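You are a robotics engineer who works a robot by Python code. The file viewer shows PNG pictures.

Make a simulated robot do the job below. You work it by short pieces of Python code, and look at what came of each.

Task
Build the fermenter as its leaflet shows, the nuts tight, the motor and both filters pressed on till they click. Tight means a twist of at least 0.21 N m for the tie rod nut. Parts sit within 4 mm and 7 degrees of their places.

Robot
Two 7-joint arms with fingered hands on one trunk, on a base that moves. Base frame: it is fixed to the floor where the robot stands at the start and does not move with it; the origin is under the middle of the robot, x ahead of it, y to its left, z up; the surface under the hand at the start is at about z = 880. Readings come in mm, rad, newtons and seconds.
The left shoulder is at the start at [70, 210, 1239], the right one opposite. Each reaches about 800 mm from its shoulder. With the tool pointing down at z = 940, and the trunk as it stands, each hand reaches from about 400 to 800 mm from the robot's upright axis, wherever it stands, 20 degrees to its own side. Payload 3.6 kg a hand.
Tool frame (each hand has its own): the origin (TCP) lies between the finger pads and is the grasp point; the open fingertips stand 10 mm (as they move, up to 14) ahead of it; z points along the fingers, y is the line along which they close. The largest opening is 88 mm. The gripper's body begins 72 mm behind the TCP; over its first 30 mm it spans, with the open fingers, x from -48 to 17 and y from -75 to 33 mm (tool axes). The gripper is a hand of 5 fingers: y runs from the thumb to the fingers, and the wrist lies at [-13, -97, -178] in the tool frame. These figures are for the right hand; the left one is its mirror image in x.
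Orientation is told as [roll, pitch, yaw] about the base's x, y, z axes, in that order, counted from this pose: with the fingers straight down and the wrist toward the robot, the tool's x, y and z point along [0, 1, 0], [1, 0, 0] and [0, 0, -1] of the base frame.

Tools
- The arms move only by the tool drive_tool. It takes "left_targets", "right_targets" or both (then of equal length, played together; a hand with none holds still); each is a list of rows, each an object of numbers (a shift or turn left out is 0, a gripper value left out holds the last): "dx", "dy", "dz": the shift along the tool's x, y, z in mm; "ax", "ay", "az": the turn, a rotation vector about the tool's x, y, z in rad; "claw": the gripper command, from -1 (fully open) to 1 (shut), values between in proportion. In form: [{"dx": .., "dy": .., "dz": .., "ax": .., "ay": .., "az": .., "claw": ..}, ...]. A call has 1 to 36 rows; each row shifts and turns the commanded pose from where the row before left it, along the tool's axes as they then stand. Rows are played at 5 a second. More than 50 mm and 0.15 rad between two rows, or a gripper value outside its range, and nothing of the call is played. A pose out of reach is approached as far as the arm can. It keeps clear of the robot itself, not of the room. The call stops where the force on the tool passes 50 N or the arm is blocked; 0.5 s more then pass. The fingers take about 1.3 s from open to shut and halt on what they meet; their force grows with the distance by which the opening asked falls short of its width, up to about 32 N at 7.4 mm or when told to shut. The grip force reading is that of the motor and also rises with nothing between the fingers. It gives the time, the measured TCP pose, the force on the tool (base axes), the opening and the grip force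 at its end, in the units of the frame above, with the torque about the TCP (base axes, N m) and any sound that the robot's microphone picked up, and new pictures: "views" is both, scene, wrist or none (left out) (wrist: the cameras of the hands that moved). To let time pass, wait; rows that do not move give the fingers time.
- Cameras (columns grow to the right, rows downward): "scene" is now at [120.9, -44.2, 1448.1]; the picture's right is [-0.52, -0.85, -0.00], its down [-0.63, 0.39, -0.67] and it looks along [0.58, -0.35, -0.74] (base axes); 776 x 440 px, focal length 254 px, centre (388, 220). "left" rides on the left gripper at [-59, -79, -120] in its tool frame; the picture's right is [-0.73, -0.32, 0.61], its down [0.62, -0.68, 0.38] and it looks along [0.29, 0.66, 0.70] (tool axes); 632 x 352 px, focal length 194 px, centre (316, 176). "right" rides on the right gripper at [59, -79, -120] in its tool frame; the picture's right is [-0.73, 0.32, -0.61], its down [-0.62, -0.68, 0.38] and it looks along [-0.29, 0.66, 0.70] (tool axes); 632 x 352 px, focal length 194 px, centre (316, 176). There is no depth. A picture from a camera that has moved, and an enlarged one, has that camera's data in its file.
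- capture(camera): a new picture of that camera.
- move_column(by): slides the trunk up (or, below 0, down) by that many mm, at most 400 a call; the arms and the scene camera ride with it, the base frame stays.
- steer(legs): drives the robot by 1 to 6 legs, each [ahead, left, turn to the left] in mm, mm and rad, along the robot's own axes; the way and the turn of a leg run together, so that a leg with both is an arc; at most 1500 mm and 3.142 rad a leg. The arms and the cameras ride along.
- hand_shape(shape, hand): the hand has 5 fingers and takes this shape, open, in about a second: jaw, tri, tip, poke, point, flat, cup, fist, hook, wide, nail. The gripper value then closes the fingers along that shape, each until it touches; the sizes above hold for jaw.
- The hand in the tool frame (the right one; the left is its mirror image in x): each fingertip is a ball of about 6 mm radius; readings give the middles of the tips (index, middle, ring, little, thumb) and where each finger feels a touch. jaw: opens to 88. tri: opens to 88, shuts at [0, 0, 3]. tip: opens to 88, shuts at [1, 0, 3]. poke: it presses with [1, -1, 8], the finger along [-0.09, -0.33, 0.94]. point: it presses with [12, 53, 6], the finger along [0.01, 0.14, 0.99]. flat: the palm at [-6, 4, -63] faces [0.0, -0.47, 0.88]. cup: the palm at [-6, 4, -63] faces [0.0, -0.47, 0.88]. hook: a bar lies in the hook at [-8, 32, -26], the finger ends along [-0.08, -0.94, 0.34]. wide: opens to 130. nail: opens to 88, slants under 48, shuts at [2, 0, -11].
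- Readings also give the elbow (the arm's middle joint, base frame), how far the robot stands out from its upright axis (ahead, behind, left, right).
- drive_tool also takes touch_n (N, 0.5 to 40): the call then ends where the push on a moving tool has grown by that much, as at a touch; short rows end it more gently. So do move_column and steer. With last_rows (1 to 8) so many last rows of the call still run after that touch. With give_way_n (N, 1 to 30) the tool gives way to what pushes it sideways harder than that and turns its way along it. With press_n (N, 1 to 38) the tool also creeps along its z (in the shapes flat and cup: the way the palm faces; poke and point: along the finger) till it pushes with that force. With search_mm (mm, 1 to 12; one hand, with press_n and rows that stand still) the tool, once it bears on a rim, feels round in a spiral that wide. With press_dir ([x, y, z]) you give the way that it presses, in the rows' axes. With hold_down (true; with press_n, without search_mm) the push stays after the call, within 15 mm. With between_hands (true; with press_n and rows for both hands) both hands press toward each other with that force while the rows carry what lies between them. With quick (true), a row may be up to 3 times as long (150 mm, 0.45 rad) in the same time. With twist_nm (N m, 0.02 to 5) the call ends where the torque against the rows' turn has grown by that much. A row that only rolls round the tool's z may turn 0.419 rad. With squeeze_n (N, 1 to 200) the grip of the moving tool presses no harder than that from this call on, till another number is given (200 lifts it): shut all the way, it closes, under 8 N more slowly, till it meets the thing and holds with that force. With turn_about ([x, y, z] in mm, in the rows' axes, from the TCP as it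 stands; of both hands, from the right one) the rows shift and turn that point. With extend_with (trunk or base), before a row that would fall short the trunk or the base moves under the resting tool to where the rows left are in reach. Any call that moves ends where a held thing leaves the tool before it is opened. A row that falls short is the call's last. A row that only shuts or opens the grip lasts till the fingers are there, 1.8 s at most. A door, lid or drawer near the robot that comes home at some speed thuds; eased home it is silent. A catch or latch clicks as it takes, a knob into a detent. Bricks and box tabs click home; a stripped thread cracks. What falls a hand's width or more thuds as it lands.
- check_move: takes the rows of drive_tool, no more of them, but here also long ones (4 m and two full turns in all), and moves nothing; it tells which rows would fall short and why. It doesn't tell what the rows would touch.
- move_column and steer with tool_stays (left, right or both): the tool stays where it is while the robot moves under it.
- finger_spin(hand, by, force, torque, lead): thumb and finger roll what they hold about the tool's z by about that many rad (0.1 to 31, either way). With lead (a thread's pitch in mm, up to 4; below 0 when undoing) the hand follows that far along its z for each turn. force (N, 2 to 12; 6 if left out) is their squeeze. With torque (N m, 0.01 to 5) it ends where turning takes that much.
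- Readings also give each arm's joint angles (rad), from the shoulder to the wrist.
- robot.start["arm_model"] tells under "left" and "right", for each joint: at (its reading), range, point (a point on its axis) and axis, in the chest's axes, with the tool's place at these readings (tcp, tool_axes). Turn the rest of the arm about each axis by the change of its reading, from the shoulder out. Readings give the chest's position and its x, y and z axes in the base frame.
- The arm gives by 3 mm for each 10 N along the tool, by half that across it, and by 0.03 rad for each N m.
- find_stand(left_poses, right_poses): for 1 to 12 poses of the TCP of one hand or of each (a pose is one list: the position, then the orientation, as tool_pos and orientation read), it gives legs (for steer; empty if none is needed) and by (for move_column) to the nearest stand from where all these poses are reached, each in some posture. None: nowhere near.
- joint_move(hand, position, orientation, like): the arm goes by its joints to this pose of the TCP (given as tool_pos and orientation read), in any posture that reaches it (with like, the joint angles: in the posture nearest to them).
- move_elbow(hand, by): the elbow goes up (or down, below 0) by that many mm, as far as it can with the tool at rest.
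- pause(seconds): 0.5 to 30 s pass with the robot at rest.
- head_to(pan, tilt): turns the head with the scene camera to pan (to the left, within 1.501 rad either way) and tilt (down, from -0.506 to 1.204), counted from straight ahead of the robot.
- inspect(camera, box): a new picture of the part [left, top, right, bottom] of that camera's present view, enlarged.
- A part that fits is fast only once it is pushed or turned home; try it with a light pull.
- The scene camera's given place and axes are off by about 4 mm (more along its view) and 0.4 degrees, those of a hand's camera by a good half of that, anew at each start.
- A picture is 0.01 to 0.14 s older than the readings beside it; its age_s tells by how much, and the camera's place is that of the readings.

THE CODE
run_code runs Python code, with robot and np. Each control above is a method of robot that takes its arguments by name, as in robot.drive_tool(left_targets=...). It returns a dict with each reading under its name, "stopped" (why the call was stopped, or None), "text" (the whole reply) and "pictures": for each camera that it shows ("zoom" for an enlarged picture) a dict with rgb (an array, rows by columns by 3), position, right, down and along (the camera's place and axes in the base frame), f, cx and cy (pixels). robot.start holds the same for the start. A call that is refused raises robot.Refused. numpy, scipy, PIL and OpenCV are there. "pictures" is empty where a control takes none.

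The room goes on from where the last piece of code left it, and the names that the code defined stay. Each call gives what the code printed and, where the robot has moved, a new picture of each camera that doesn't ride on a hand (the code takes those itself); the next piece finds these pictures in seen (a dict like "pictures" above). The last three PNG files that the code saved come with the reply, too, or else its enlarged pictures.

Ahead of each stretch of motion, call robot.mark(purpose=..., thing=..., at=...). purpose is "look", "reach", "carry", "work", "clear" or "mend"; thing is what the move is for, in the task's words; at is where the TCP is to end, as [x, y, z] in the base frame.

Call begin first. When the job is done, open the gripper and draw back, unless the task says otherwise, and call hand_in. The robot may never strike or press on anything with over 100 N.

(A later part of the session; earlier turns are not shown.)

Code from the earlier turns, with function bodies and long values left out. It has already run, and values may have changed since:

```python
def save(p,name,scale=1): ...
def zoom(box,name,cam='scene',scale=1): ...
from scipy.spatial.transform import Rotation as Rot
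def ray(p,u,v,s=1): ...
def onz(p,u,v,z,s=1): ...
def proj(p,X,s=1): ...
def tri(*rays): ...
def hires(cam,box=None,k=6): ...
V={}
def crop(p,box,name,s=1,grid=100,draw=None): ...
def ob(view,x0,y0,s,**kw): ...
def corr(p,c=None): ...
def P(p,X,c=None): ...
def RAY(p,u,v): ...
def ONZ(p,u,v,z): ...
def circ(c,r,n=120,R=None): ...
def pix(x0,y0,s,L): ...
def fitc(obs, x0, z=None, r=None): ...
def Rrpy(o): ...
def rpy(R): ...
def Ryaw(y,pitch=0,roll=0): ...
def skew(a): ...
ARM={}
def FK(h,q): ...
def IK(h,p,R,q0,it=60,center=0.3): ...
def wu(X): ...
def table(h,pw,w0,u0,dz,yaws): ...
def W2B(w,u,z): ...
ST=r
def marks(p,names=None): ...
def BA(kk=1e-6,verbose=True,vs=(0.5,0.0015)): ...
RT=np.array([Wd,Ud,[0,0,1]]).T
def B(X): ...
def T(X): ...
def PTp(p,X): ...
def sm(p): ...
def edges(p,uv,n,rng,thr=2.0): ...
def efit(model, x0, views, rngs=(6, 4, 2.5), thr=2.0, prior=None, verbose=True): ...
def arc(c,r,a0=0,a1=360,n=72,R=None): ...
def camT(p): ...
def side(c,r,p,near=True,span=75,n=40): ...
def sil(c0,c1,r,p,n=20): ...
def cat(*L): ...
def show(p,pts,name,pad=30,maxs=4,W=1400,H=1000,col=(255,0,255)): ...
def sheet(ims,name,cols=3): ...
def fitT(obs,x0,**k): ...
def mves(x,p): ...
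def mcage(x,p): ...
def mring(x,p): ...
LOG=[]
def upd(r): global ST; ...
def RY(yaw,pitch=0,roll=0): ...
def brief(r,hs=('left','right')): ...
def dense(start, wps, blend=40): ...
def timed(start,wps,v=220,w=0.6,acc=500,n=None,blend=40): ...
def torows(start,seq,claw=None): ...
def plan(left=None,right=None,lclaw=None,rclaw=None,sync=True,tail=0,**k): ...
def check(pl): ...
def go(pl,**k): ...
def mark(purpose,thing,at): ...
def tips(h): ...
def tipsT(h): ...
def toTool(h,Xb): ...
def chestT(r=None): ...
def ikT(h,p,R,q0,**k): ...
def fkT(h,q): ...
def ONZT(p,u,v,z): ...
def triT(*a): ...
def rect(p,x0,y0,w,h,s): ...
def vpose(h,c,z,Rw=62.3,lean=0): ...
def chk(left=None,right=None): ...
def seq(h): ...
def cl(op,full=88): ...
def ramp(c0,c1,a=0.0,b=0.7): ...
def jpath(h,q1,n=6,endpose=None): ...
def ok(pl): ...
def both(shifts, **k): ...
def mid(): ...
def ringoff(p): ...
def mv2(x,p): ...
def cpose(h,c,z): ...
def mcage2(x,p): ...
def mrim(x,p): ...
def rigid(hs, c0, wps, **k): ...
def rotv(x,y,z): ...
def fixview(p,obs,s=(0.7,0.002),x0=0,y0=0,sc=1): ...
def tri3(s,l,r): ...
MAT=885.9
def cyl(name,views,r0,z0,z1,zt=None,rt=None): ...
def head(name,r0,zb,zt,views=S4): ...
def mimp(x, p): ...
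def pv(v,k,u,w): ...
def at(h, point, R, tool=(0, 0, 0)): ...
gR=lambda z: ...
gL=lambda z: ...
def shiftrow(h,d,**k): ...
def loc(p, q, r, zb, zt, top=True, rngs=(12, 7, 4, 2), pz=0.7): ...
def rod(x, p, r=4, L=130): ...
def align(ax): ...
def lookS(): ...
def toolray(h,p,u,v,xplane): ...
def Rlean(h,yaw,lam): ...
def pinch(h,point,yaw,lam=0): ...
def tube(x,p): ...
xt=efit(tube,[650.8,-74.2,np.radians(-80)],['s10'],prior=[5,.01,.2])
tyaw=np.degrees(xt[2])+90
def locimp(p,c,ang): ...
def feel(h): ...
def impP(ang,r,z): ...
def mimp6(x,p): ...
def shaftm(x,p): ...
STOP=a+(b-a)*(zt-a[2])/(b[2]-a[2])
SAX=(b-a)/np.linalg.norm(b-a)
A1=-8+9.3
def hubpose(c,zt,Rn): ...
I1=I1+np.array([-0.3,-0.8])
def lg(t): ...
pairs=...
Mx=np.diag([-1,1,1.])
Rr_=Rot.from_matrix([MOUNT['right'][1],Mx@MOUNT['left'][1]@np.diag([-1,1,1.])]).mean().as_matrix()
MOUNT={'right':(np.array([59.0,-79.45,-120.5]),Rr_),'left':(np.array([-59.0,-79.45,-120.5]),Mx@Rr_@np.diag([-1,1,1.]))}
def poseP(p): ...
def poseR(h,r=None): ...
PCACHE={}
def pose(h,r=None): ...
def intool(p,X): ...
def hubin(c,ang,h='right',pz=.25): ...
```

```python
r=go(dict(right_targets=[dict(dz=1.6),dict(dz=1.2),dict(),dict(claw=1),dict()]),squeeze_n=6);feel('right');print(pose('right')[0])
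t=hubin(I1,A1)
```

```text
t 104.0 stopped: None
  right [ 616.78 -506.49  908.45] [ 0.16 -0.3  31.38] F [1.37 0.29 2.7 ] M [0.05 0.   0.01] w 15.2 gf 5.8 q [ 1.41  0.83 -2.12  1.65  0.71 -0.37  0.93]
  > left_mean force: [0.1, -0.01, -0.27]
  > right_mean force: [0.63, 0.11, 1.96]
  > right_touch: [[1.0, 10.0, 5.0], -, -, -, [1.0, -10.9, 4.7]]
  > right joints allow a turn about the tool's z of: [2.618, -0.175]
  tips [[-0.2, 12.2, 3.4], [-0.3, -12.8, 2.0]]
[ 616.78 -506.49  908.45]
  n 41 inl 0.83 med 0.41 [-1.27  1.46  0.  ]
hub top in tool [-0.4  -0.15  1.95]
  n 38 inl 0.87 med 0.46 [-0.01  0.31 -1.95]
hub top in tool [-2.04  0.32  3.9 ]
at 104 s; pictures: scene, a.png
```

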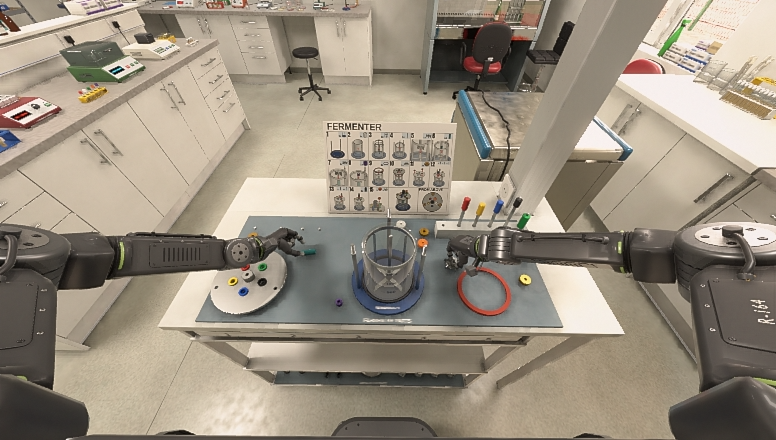

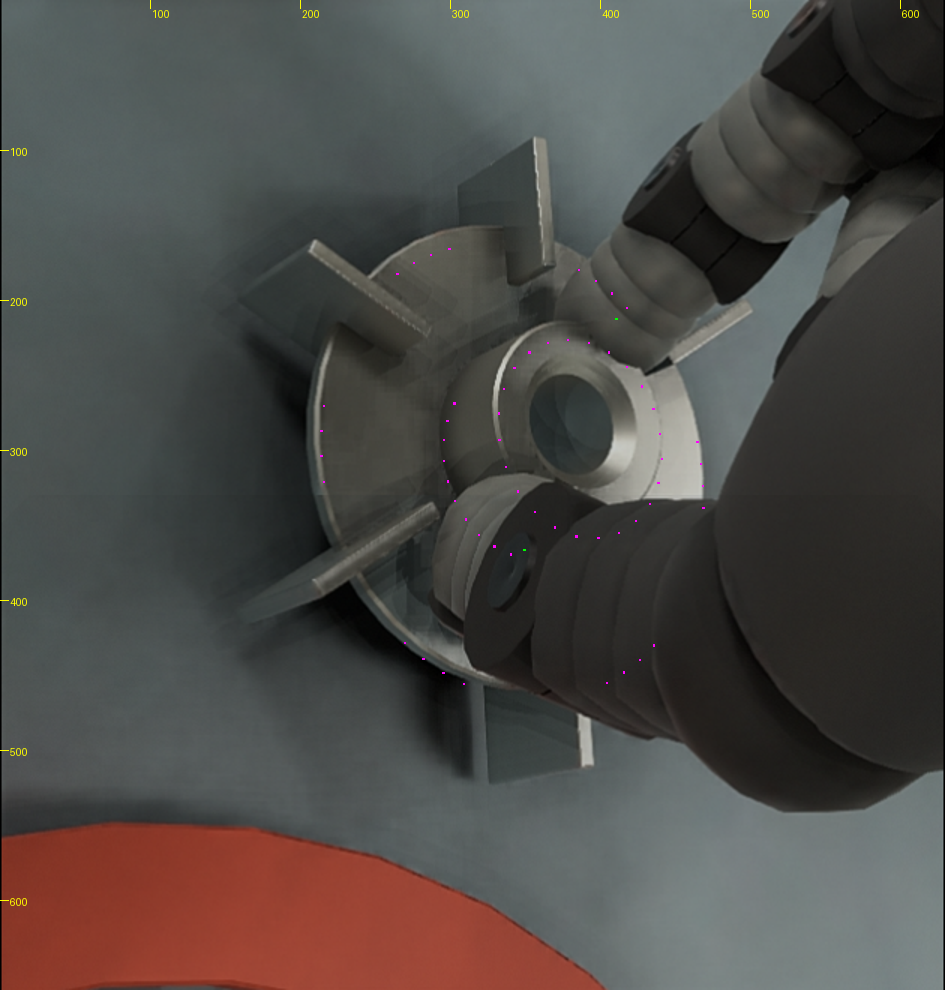

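```python
ph,Rh=pose('right');mark('carry','impeller',ph+[0,0,20])
r=go(plan(right=[(ph+[0,0,20],Rh)],v=60,acc=150));feel('right')
def mimp7(x,p,a0=A1):
    R=Rot.from_rotvec(x[3:]).as_matrix();c=x[:3];dz=R@[0,0,-9.1];y=np.degrees(np.arctan2(*poseP(p)[1][[1,0],1]))
    L=[arc(c,8.8,y+40,y+135,16,R),arc(c,8.8,y-100,y-45,8,R),arc(c+dz,8.8,y+50,y+140,12,R),arc(c+dz,20.95,y+40,y+76,8,R),arc(c+dz,20.95,y+100,y+140,8,R),arc(c+dz,20.95,y-82,y-42,8,R),arc(c+dz,20.95,y+8,y+22,4,R)]
    return cat(*L)
def impin(x0=None):
    p=V['r13']=hires('right',[242,170,347,280]);a,R=poseP(p)
    x=efit(mimp7,[*(a+R@(np.array([0.3,0,1.2]) if x0 is None else x0)),0,0,0],[p],rngs=(12,8,4,2),prior=[2,2,1,.08,.08,.0001],thr=1)
    Ri=Rot.from_rotvec(x[3:]).as_matrix();print('hub top',intool(p,x[:3]),'tilt',np.degrees(x[3:]),'foot',intool(p,x[:3]-20.4*Ri[:,2]))
    crop(p,[100,50,630,560],'a.png',1.8,draw=[(PTp(p,mimp7(x,p)[0]),(255,0,255))]);return x[:3]-20.4*Ri[:,2],Ri[:,2]
foot,ax=impin()
```

```text
t 105.3 stopped: None
  right [ 617.7  -507.71  927.57] [ 0.17 -0.25 31.3 ] F [-1.08 -0.21 -0.3 ] M [ 0.01  0.02 -0.01] w 12.2 gf 5.7 q [ 1.47  0.85 -2.14  1.7   0.76 -0.4   0.9 ]
  > right_touch: [[1.3, 8.2, 3.1], -, -, -, [-0.3, -9.2, 2.4]]
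  > right joints allow a turn about the tool's z of: [2.618, -0.175]
  tips [[-0.2, 12.0, 4.0], [-0.3, -12.8, 2.0]]
  n 63 inl 1.00 med 0.19 [ 617.81 -507.91  924.94   -0.03    0.01   -0.  ]
hub top [-0.24 -0.01  2.62] tilt [-1.85  0.43 -0.  ] foot [-0.78 -0.57 23.01]
at 105 s; pictures: scene, a.png
```

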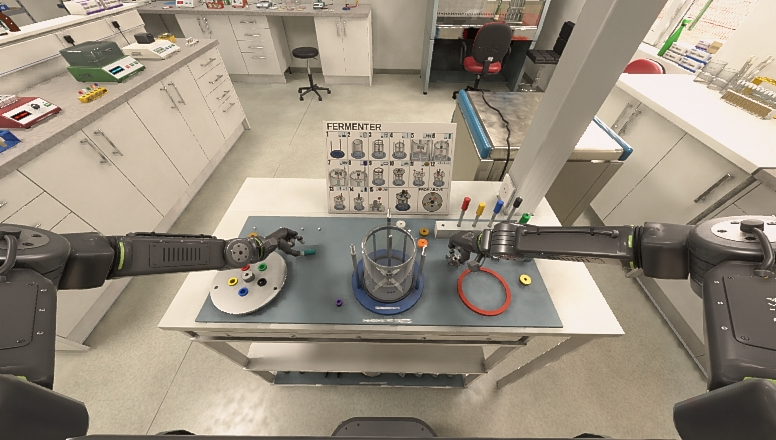

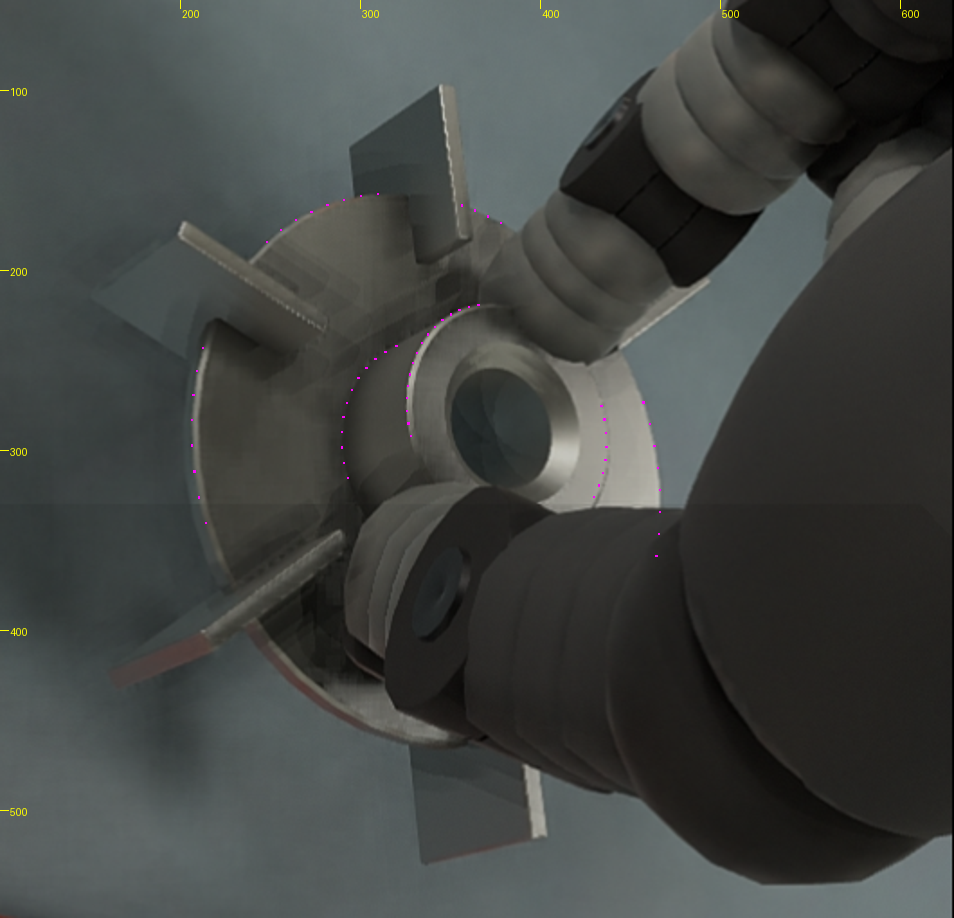

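```python
r=upd(robot.pause(seconds=2));brief(r,['right']);feel('right')
foot,ax=impin(np.array([-0.24,0,2.6]))
```

```text
t 107.3 stopped: None
  right [ 617.68 -507.61  927.58] [ 0.17 -0.25 31.31] F [ 0.62 -0.34 -0.6 ] M [-0.01  0.04  0.04] w 12.2 gf 5.8 q [ 1.47  0.85 -2.14  1.7   0.76 -0.4   0.9 ]
  > left_mean force: [0.16, 0.07, -0.13]
  > right_mean force: [0.03, 0.01, -0.67]
  > right_touch: [[1.6, 8.7, 2.1], -, -, -, [0.3, -8.9, 3.4]]
  tips [[-0.2, 12.0, 4.0], [-0.3, -12.8, 2.0]]
  n 64 inl 1.00 med 0.20 [ 617.69 -507.82  925.02   -0.03    0.01   -0.  ]
hub top [-0.19 -0.11  2.55] tilt [-1.84  0.47 -0.  ] foot [-0.72 -0.69 22.94]
at 107 s; pictures: scene, a.png
```

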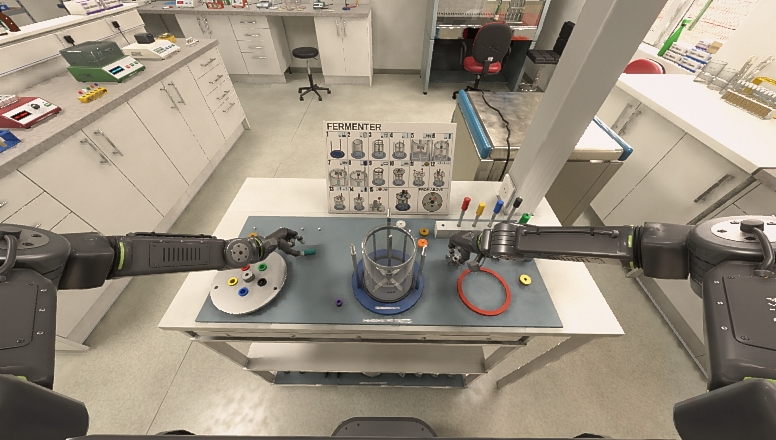

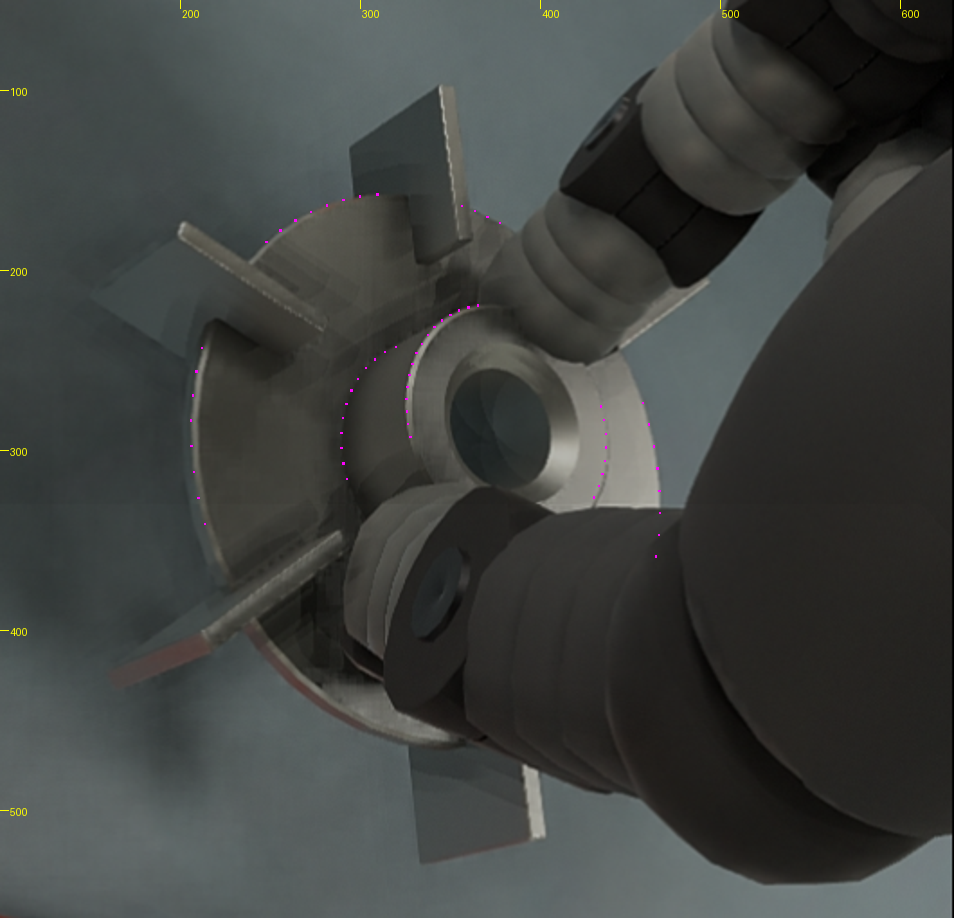

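```python
def align2(a,b):
    v=np.cross(a,b);return Rot.from_rotvec(v/max(np.linalg.norm(v),1e-9)*np.arcsin(np.linalg.norm(v))).as_matrix()
Rn=align2(ax,SAX)
pl1=rigid(('right',),foot,[(np.array([612,-480,1115]),Rn,80),(STOP+[0,0,26],None,14),(STOP+[0,0,7],None)],v=170,acc=250)
def lookT(n='15'):
    V['s'+n]=hires('scene',[325,190,454,263]);V['r'+n]=hires('right',[222,170,327,290])
if ok(pl1):
    mark('carry','impeller',STOP+[0,0,30]);r=go(pl1);feel('right')
    foot,ax=impin(np.array([-0.24,0,2.6]));print('foot',foot,'shaft top',STOP)
    lookT();a=crop(V['r15'],[0,0,630,720],None,1.2,draw=[(PTp(V['r15'],STOP),(255,0,255)),(PTp(V['r15'],shaftm([*STOP[:2],564.24,-319.98],V['r15'])[0]),(255,0,255))]);b=crop(V['s15'],[200,38,600,438],None,1.95,draw=[(PTp(V['s15'],STOP),(255,0,255))]);sheet([a,b],'b.png',2)
```

```text
t 111.2 stopped: None
  right [ 566.99 -321.62 1116.21] [ 2.18 -1.39 30.94] F [-0.14  0.48 -1.2 ] M [ 0.03 -0.    0.01] w 12.3 gf 5.6 q [ 1.86  0.56 -1.97  2.07  1.01 -0.88  1.26]
  > right_touch: [[1.5, 7.6, 3.4], -, -, -, [-0.7, -9.2, 3.6]]
  > right joints allow a turn about the tool's z of: [2.269, -0.524]
  tips [[0.1, 10.3, 3.2], [0.5, -13.9, 2.8]]
  n 55 inl 0.84 med 0.32 [ 569.23 -321.52 1110.07    0.04   -0.06   -0.  ]
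hub top [-1.31  1.82  6.13] tilt [ 2.26 -3.31 -0.  ] foot [-2.    2.76 26.5 ]
foot [ 570.41 -320.72 1089.72] shaft top [ 565.83 -322.06 1087.5 ]
at 111 s; pictures: scene, a.png, b.png
```

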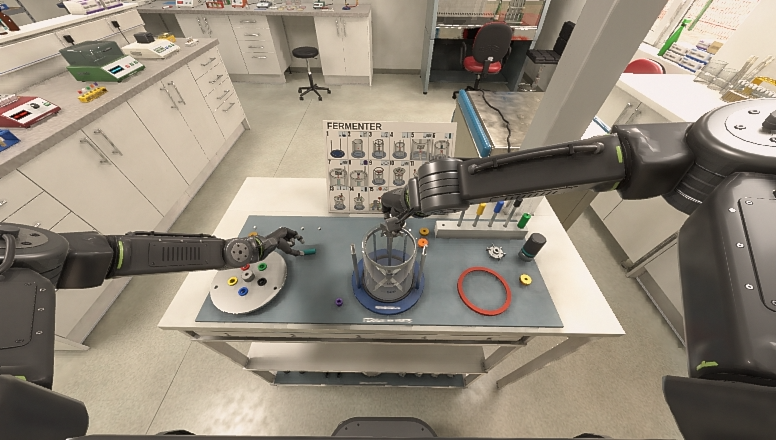

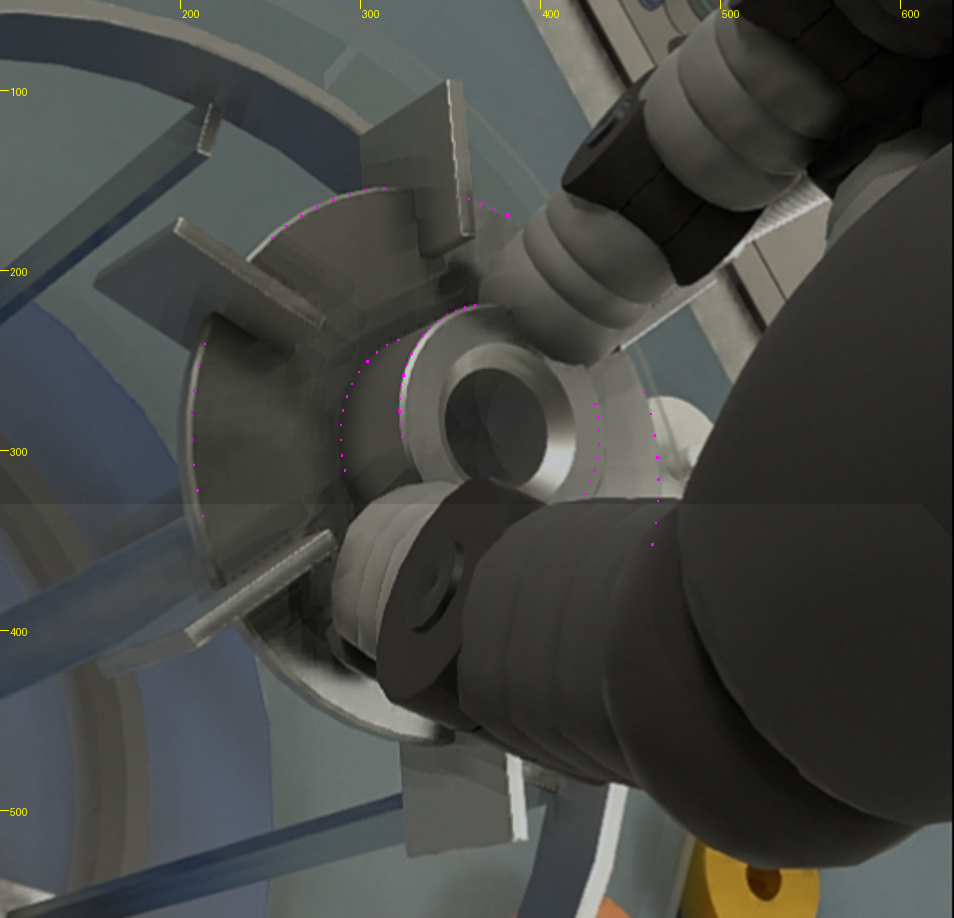

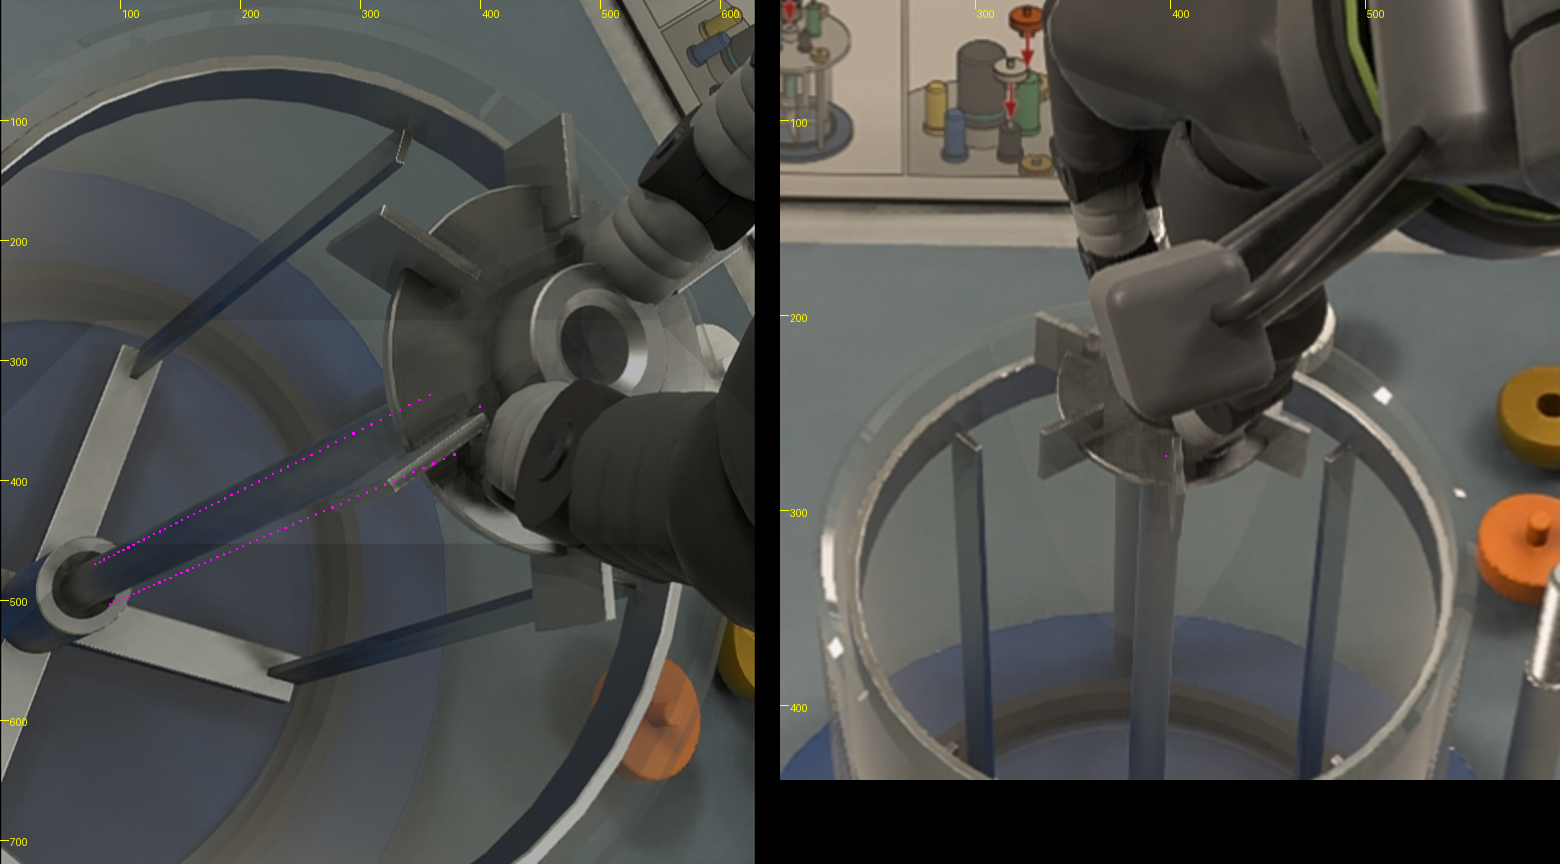

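```python
x=efit(shaftm,[565.8,-322.0,564.24,-319.98],['r15'],rngs=(10,5,3,2),prior=[.2,5,.2,5],thr=1)
ph,Rh=pose('right');foot=ph+Rh@np.array([-0.3,-0.5,23.0]);tg=np.array([565.9,x[1],1087.5]);print(foot,tg)
mark('work','impeller',tg+[0,0,-14])
pl1=rigid(('right',),foot,[(tg+[0,0,3.5],None,2),(tg-SAX*37,None)],v=24,acc=150)
r=go(pl1,touch_n=1.5);feel('right')
lookT();a=crop(V['r15'],[0,0,630,720],None,1.2);b=crop(V['s15'],[200,38,600,438],None,1.95);sheet([a,b],'b.png',2)
```

```text
n 92 inl 0.96 med 0.24 [ 565.82 -320.4   567.79 -319.05]
[ 566.74 -321.09 1093.21] [ 565.9 -320.4 1087.5]
t 113.7 stopped: None
  right [ 566.14 -321.24 1073.09] [ 2.25 -1.29 31.  ] F [ 0.15 -0.16 -1.2 ] M [ 0.01 -0.03  0.03] w 12.1 gf 5.6 q [ 1.74  0.54 -2.    2.04  0.87 -0.87  1.32]
  > right_touch: [[1.3, 7.5, 3.1], -, -, -, [-0.5, -8.9, 2.7]]
  > right joints allow a turn about the tool's z of: [2.269, -0.524]
  tips [[0.1, 10.3, 3.2], [-0.1, -13.2, 3.4]]
at 114 s; pictures: scene, b.png
```

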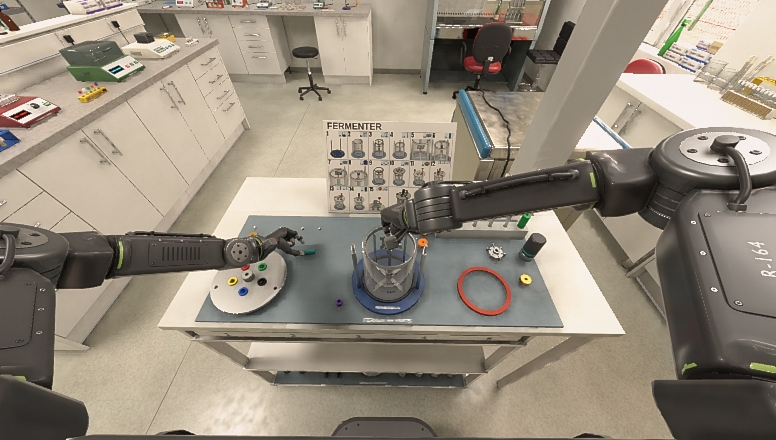

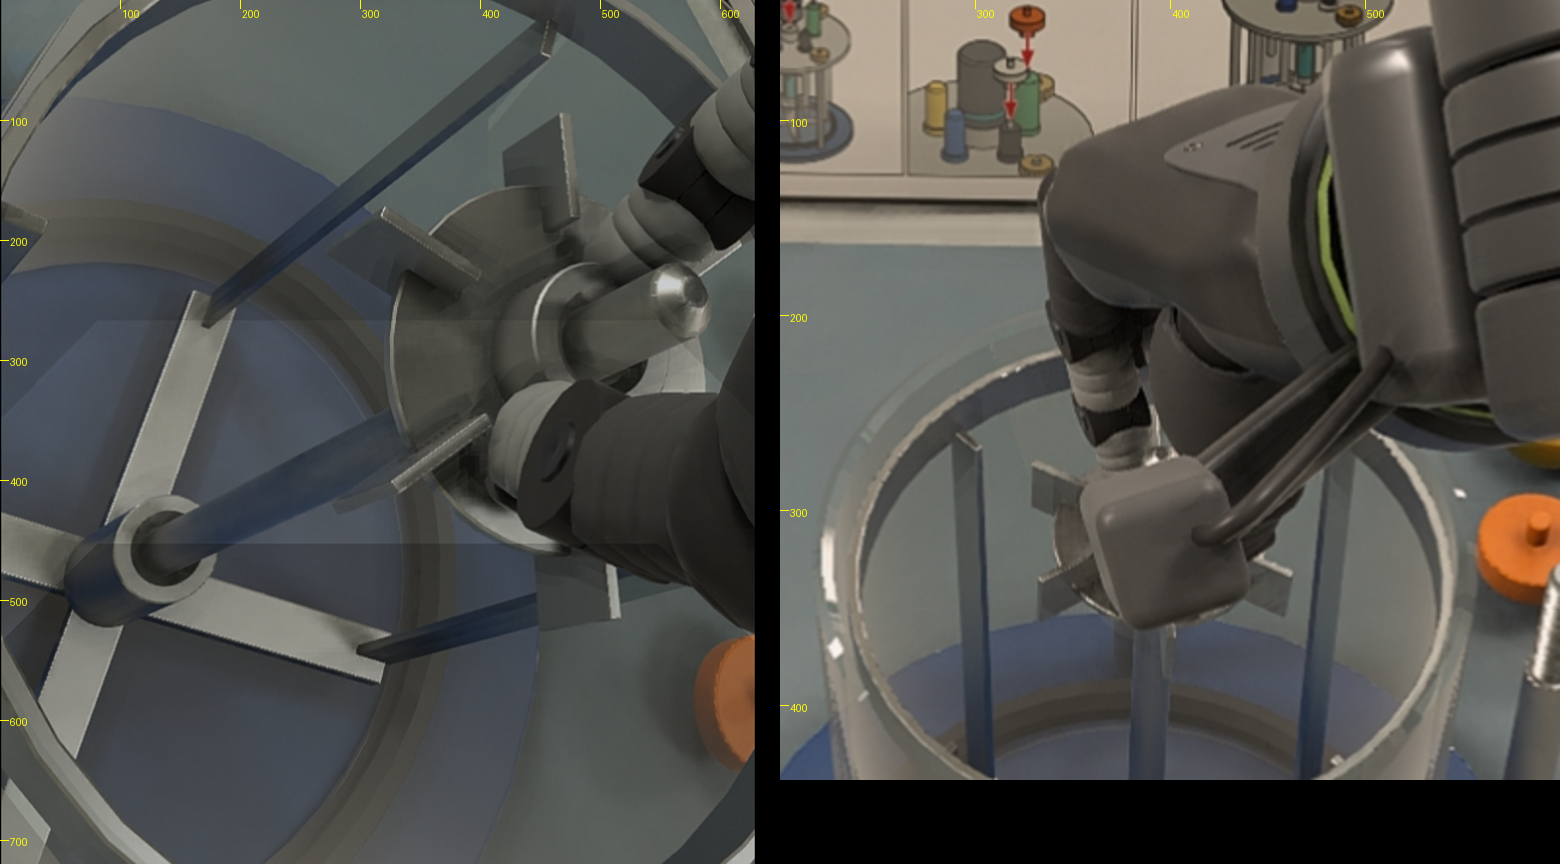

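```python
print('shaft top in tool',toolray('right',V['r15'],692/1.2,298/1.2,0.2))
mark('clear','impeller',pose('right')[0]+[0,0,45])
r=go(dict(right_targets=[dict(claw=cl(30))]))
lookT();a=crop(V['r15'],[0,0,630,720],None,1.2);b=crop(V['s15'],[200,38,600,438],None,1.95);sheet([a,b],'b.png',2)
pl=V['l13']=hires('left',[285,170,390,280])
def tube2(x,p):
    d=np.array([np.cos(x[2]),np.sin(x[2]),0]);c=np.array([x[0],x[1],MAT+7.9]);A=sil(c-d*5,c+d*21,7.85,p,20)
    Rr=np.array([[0,0,1.],np.cross(d,[0,0,1.]),d]).T
    return cat(A,sil(c-d*21,c-d*5,7.85,p,8),arc(c+d*22.7,7.85,-50,70,14,Rr))
xt=efit(tube2,xt,[pl],rngs=(12,7,4,2),prior=[5,5,.2]);crop(pl,[0,100,630,560],'a.png',1.6,draw=[(PTp(pl,tube2(xt,pl)[0]),(255,0,255))])
```

```text
shaft top in tool [  0.2    0.27 -13.45]
t 115.3 stopped: None
  right [ 566.12 -321.25 1073.45] [ 2.23 -1.32 31.01] F [-0.55 -0.26  0.1 ] M [-0.01  0.03 -0.01] w 29.7 gf 0.1 q [ 1.74  0.54 -2.    2.04  0.87 -0.87  1.31]
  > left_mean force: [-0.08, -0.08, 0.13]
  > right_mean force: [-0.22, 0.23, -0.15]
  > right joints allow a turn about the tool's z of: [2.269, -0.524]
  > heard: thud
  n 50 inl 0.98 med 0.13 [649.64 -75.9   -1.38]
at 115 s; pictures: scene, b.png, a.png
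```

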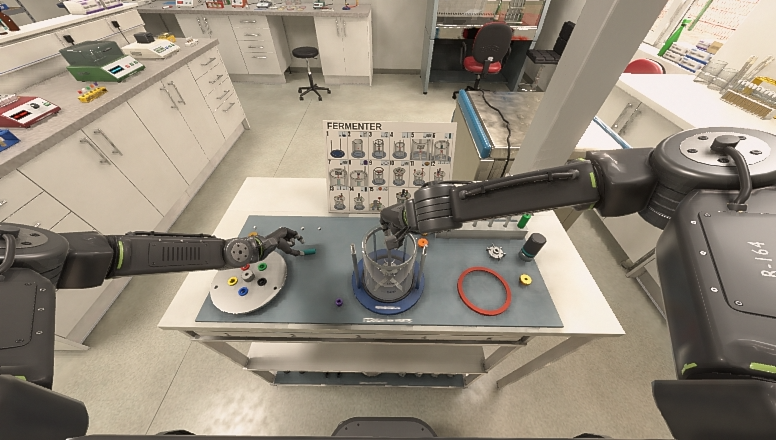

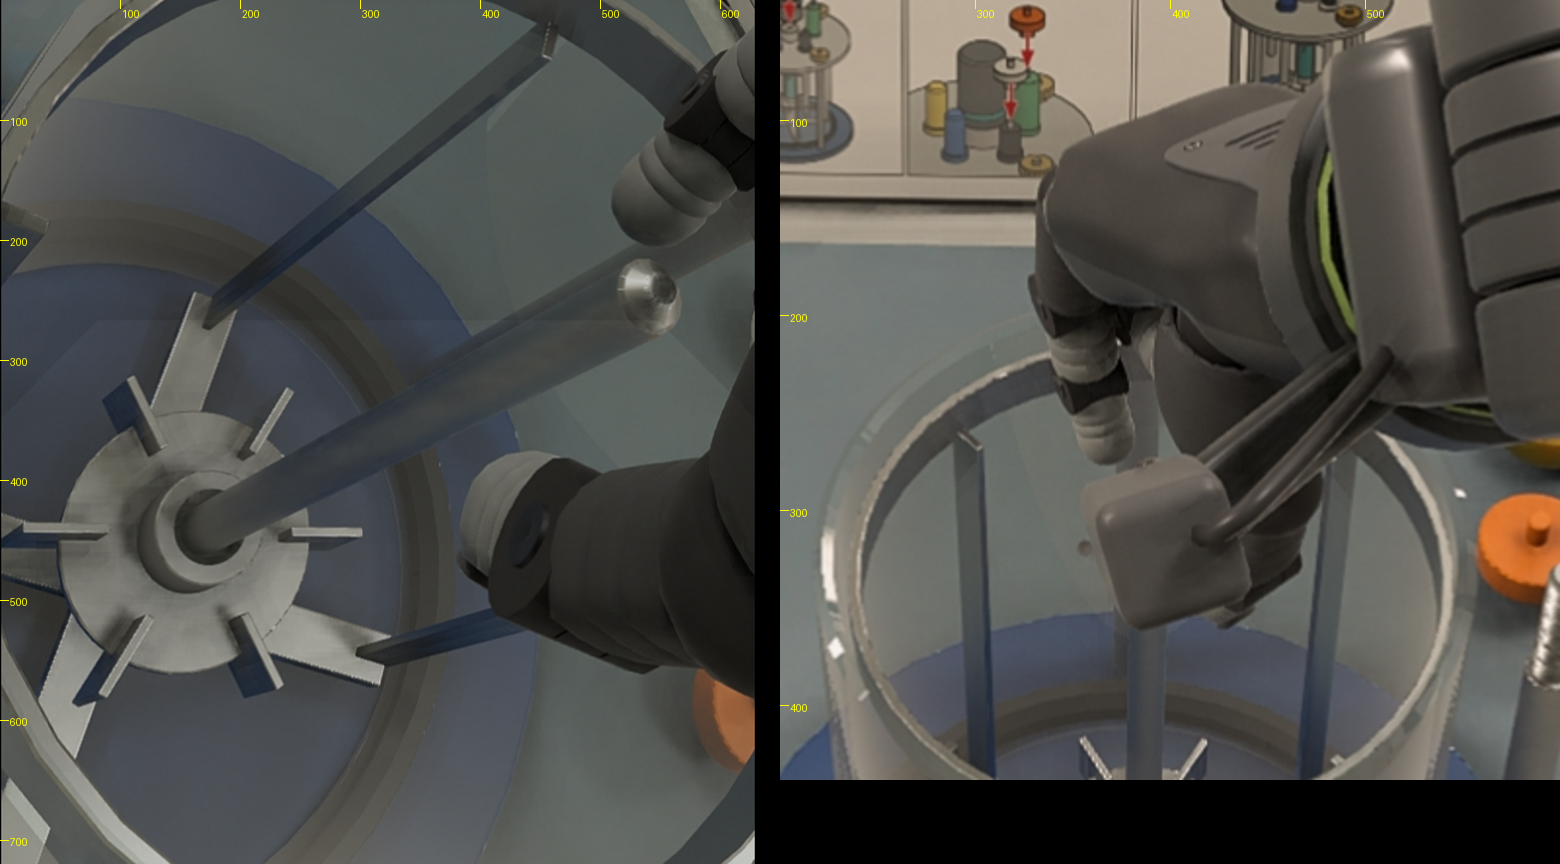

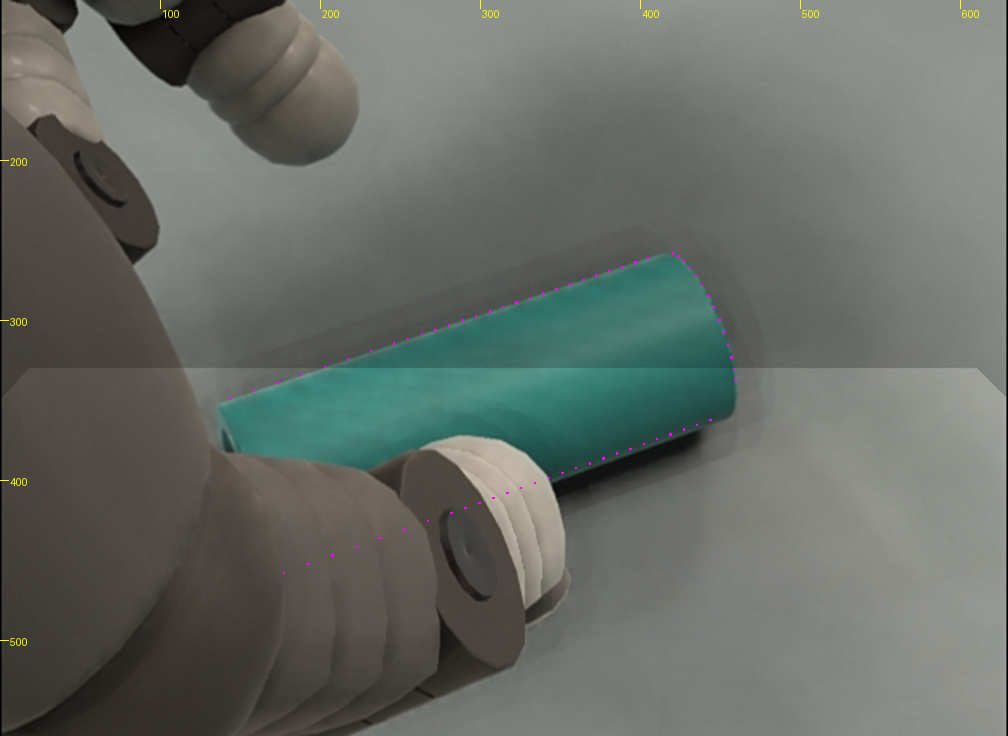

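```python
import inspect as _i, time
ps=hires('scene',k=3)
print(ps['rgb'].shape)
crop(ps,[0,0,ps['rgb'].shape[1],ps['rgb'].shape[0]],'s.png',s=0.7,grid=200)
pl_=hires('left',k=2); crop(pl_,[0,0,pl_['rgb'].shape[1],pl_['rgb'].shape[0]],'l.png',s=1,grid=200)
pr_=hires('right',k=2); crop(pr_,[0,0,pr_['rgb'].shape[1],pr_['rgb'].shape[0]],'r.png',s=1,grid=200)
print(pose('left'),pose('right'))
```

```text
(1320, 2328, 3)
(array([648.3 , -63.95, 923.25]), array([[-0.15,  0.98,  0.11],
       [ 0.78,  0.19, -0.6 ],
       [-0.61, -0.  , -0.79]])) (array([ 566.12, -321.25, 1073.45]), array([[-0.52,  0.86, -0.  ],
       [ 0.86,  0.52,  0.05],
       [ 0.04,  0.02, -1.  ]]))
at 115 s; pictures: s.png, l.png, r.png
```

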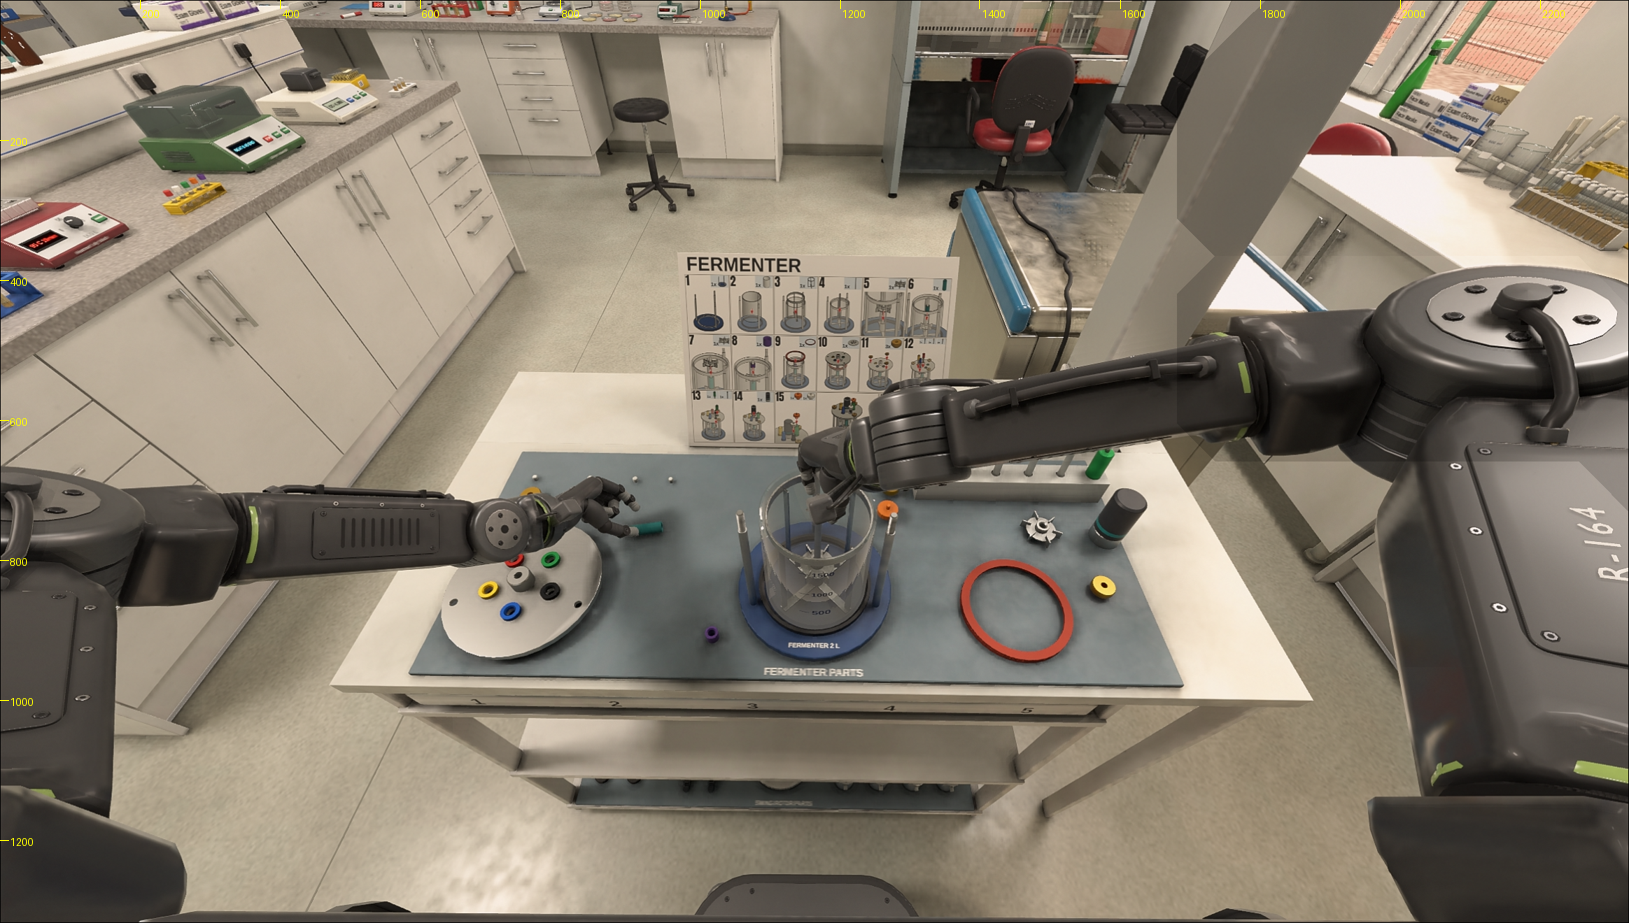

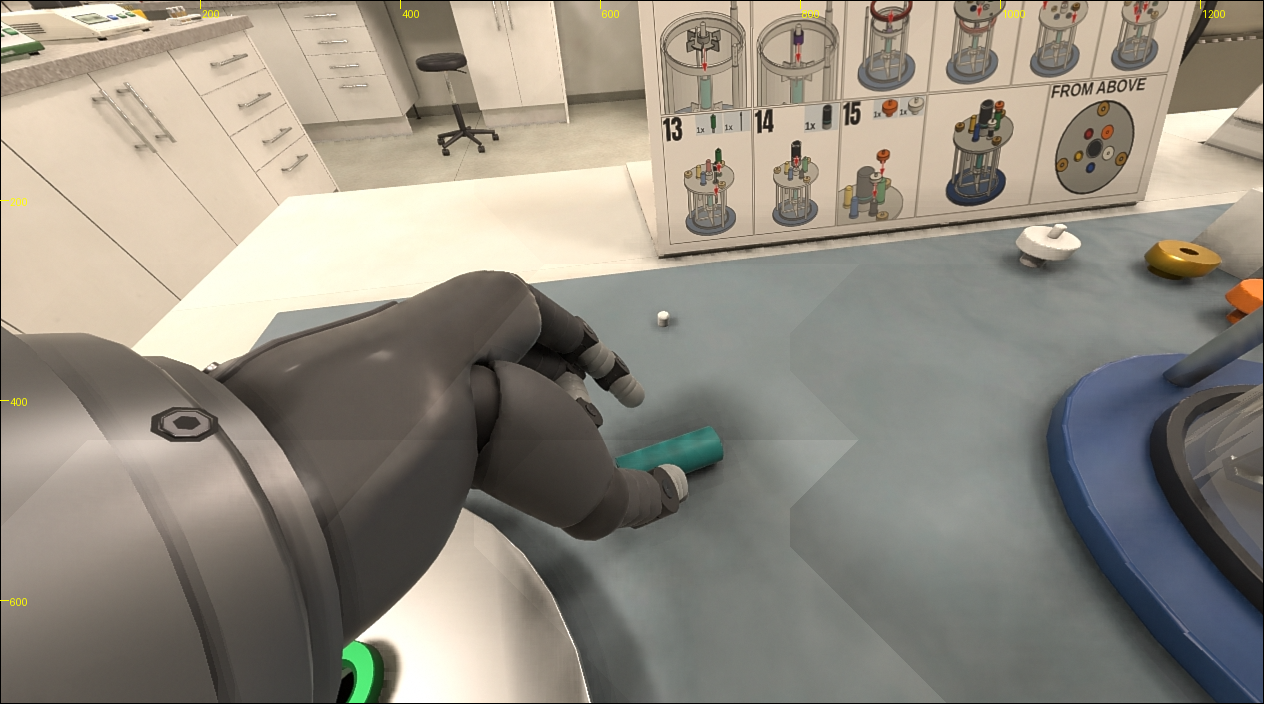

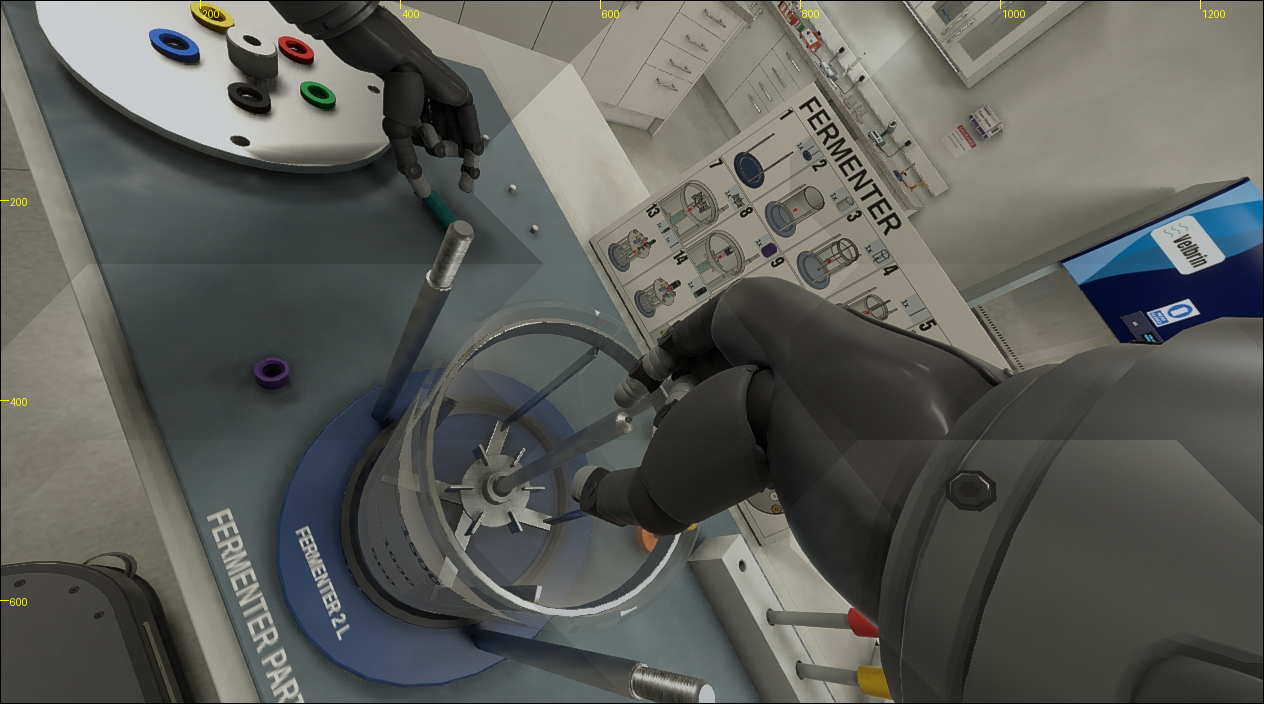

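```python
q0=np.array(ST['left_joint angles'])
for yaw in (-45,-60,-75,-90,-105):
    p_,R_=pinch('left',[566,-321,1125],yaw,-52)
    q,e,mg,pts=ikT('left',p_,R_,q0);print(yaw,q.round(2),np.round(e,2),np.round(mg,2),pts[[3,-1]].round(0).tolist())
print(ARM['left'].keys() if isinstance(ARM['left'],dict) else type(ARM['left']))
print([j['range'] for j in robot.start['arm_model']['left']['joints']] if 'joints' in robot.start['arm_model']['left'] else robot.start['arm_model']['left'])
TG=np.array([648.1,-66.6,894.2])
pr0=pose('right')[0]
pl=plan(left=[pinch('left',TG,tyaw,38)],right=[(pr0+[0,0,62],None,18),([650,-600,1125],None,90),([659.5,-641.8,990],RY(37.5),30),([659.5,-641.8,925],RY(37.5))],sync=False,rclaw=ramp(cl(30),cl(24),.3,.7),v=260,acc=500)
print(len(pl['left_targets']),ok(pl))
```

```text
-45 [ 2.97 -0.4  -2.47  2.36  2.86  0.77 -0.63] 396.28 0.0 [[228.0, -239.0, 1585.0], [395.0, -332.0, 1307.0]]
-60 [ 2.71 -0.4  -2.57  2.34  2.86  0.94 -0.96] 304.08 0.0 [[295.0, -236.0, 1558.0], [411.0, -319.0, 1259.0]]
-75 [ 2.56 -0.39 -2.57  2.33  2.86  0.96 -1.07] 241.99 0.0 [[330.0, -234.0, 1536.0], [403.0, -321.0, 1225.0]]
-90 [ 2.32  0.08 -2.57  2.27  2.86  0.79 -1.57] 75.38 0.0 [[399.0, -93.0, 1508.0], [457.0, -276.0, 1231.0]]
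-105 [ 2.19  0.36 -2.54  2.19  2.63  0.48 -1.73] 0.0 0.02 [[409.0, -7.0, 1467.0], [486.0, -234.0, 1220.0]]
dict_keys(['at', 'rg', 'pt', 'ax', 'K', 'tcp', 'R'])
{'at': [2.17992, 0.09128, -1.72945, 1.62001, 1.52507, -1.4104, 1.53606], 'range': [[-1.15192, 2.96706], [-0.40143, 2.56563], [-2.56563, 2.56563], [0.03491, 2.51327], [-2.86234, 2.86234], [-1.41372, 1.41372], [-3.00197, 3.00197]], 'point': [[67.9, 144.5, 0.0], [67.9, 212.5, -0.1], [142.9, 220.9, 52.4], [322.9, 212.1, 172.8], [358.4, 121.4, 179.6], [383.0, -74.0, 159.0], [416.2, -74.1, 115.2]], 'axis': [[0.0, -1.0, 0.0017], [-0.5735, 0.0014, 0.8192], [-0.8158, -0.0921, -0.571], [0.5545, 0.1558, -0.8174], [-0.124, 0.9868, 0.104], [-0.7967, -0.0365, -0.6033], [-0.6038, 0.0019, 0.7972]], 'slides': [False, False, False, False, False, False, False], 'tcp': [480.3, -87.1, -18.5], 'tool_axes': [[-0.0004, 1.0, -0.0027], [1.0, 0.0004, 0.0024], [0.0024, -0.0027, -1.0]]}
13 True
at 115 s; pictures: scene
```

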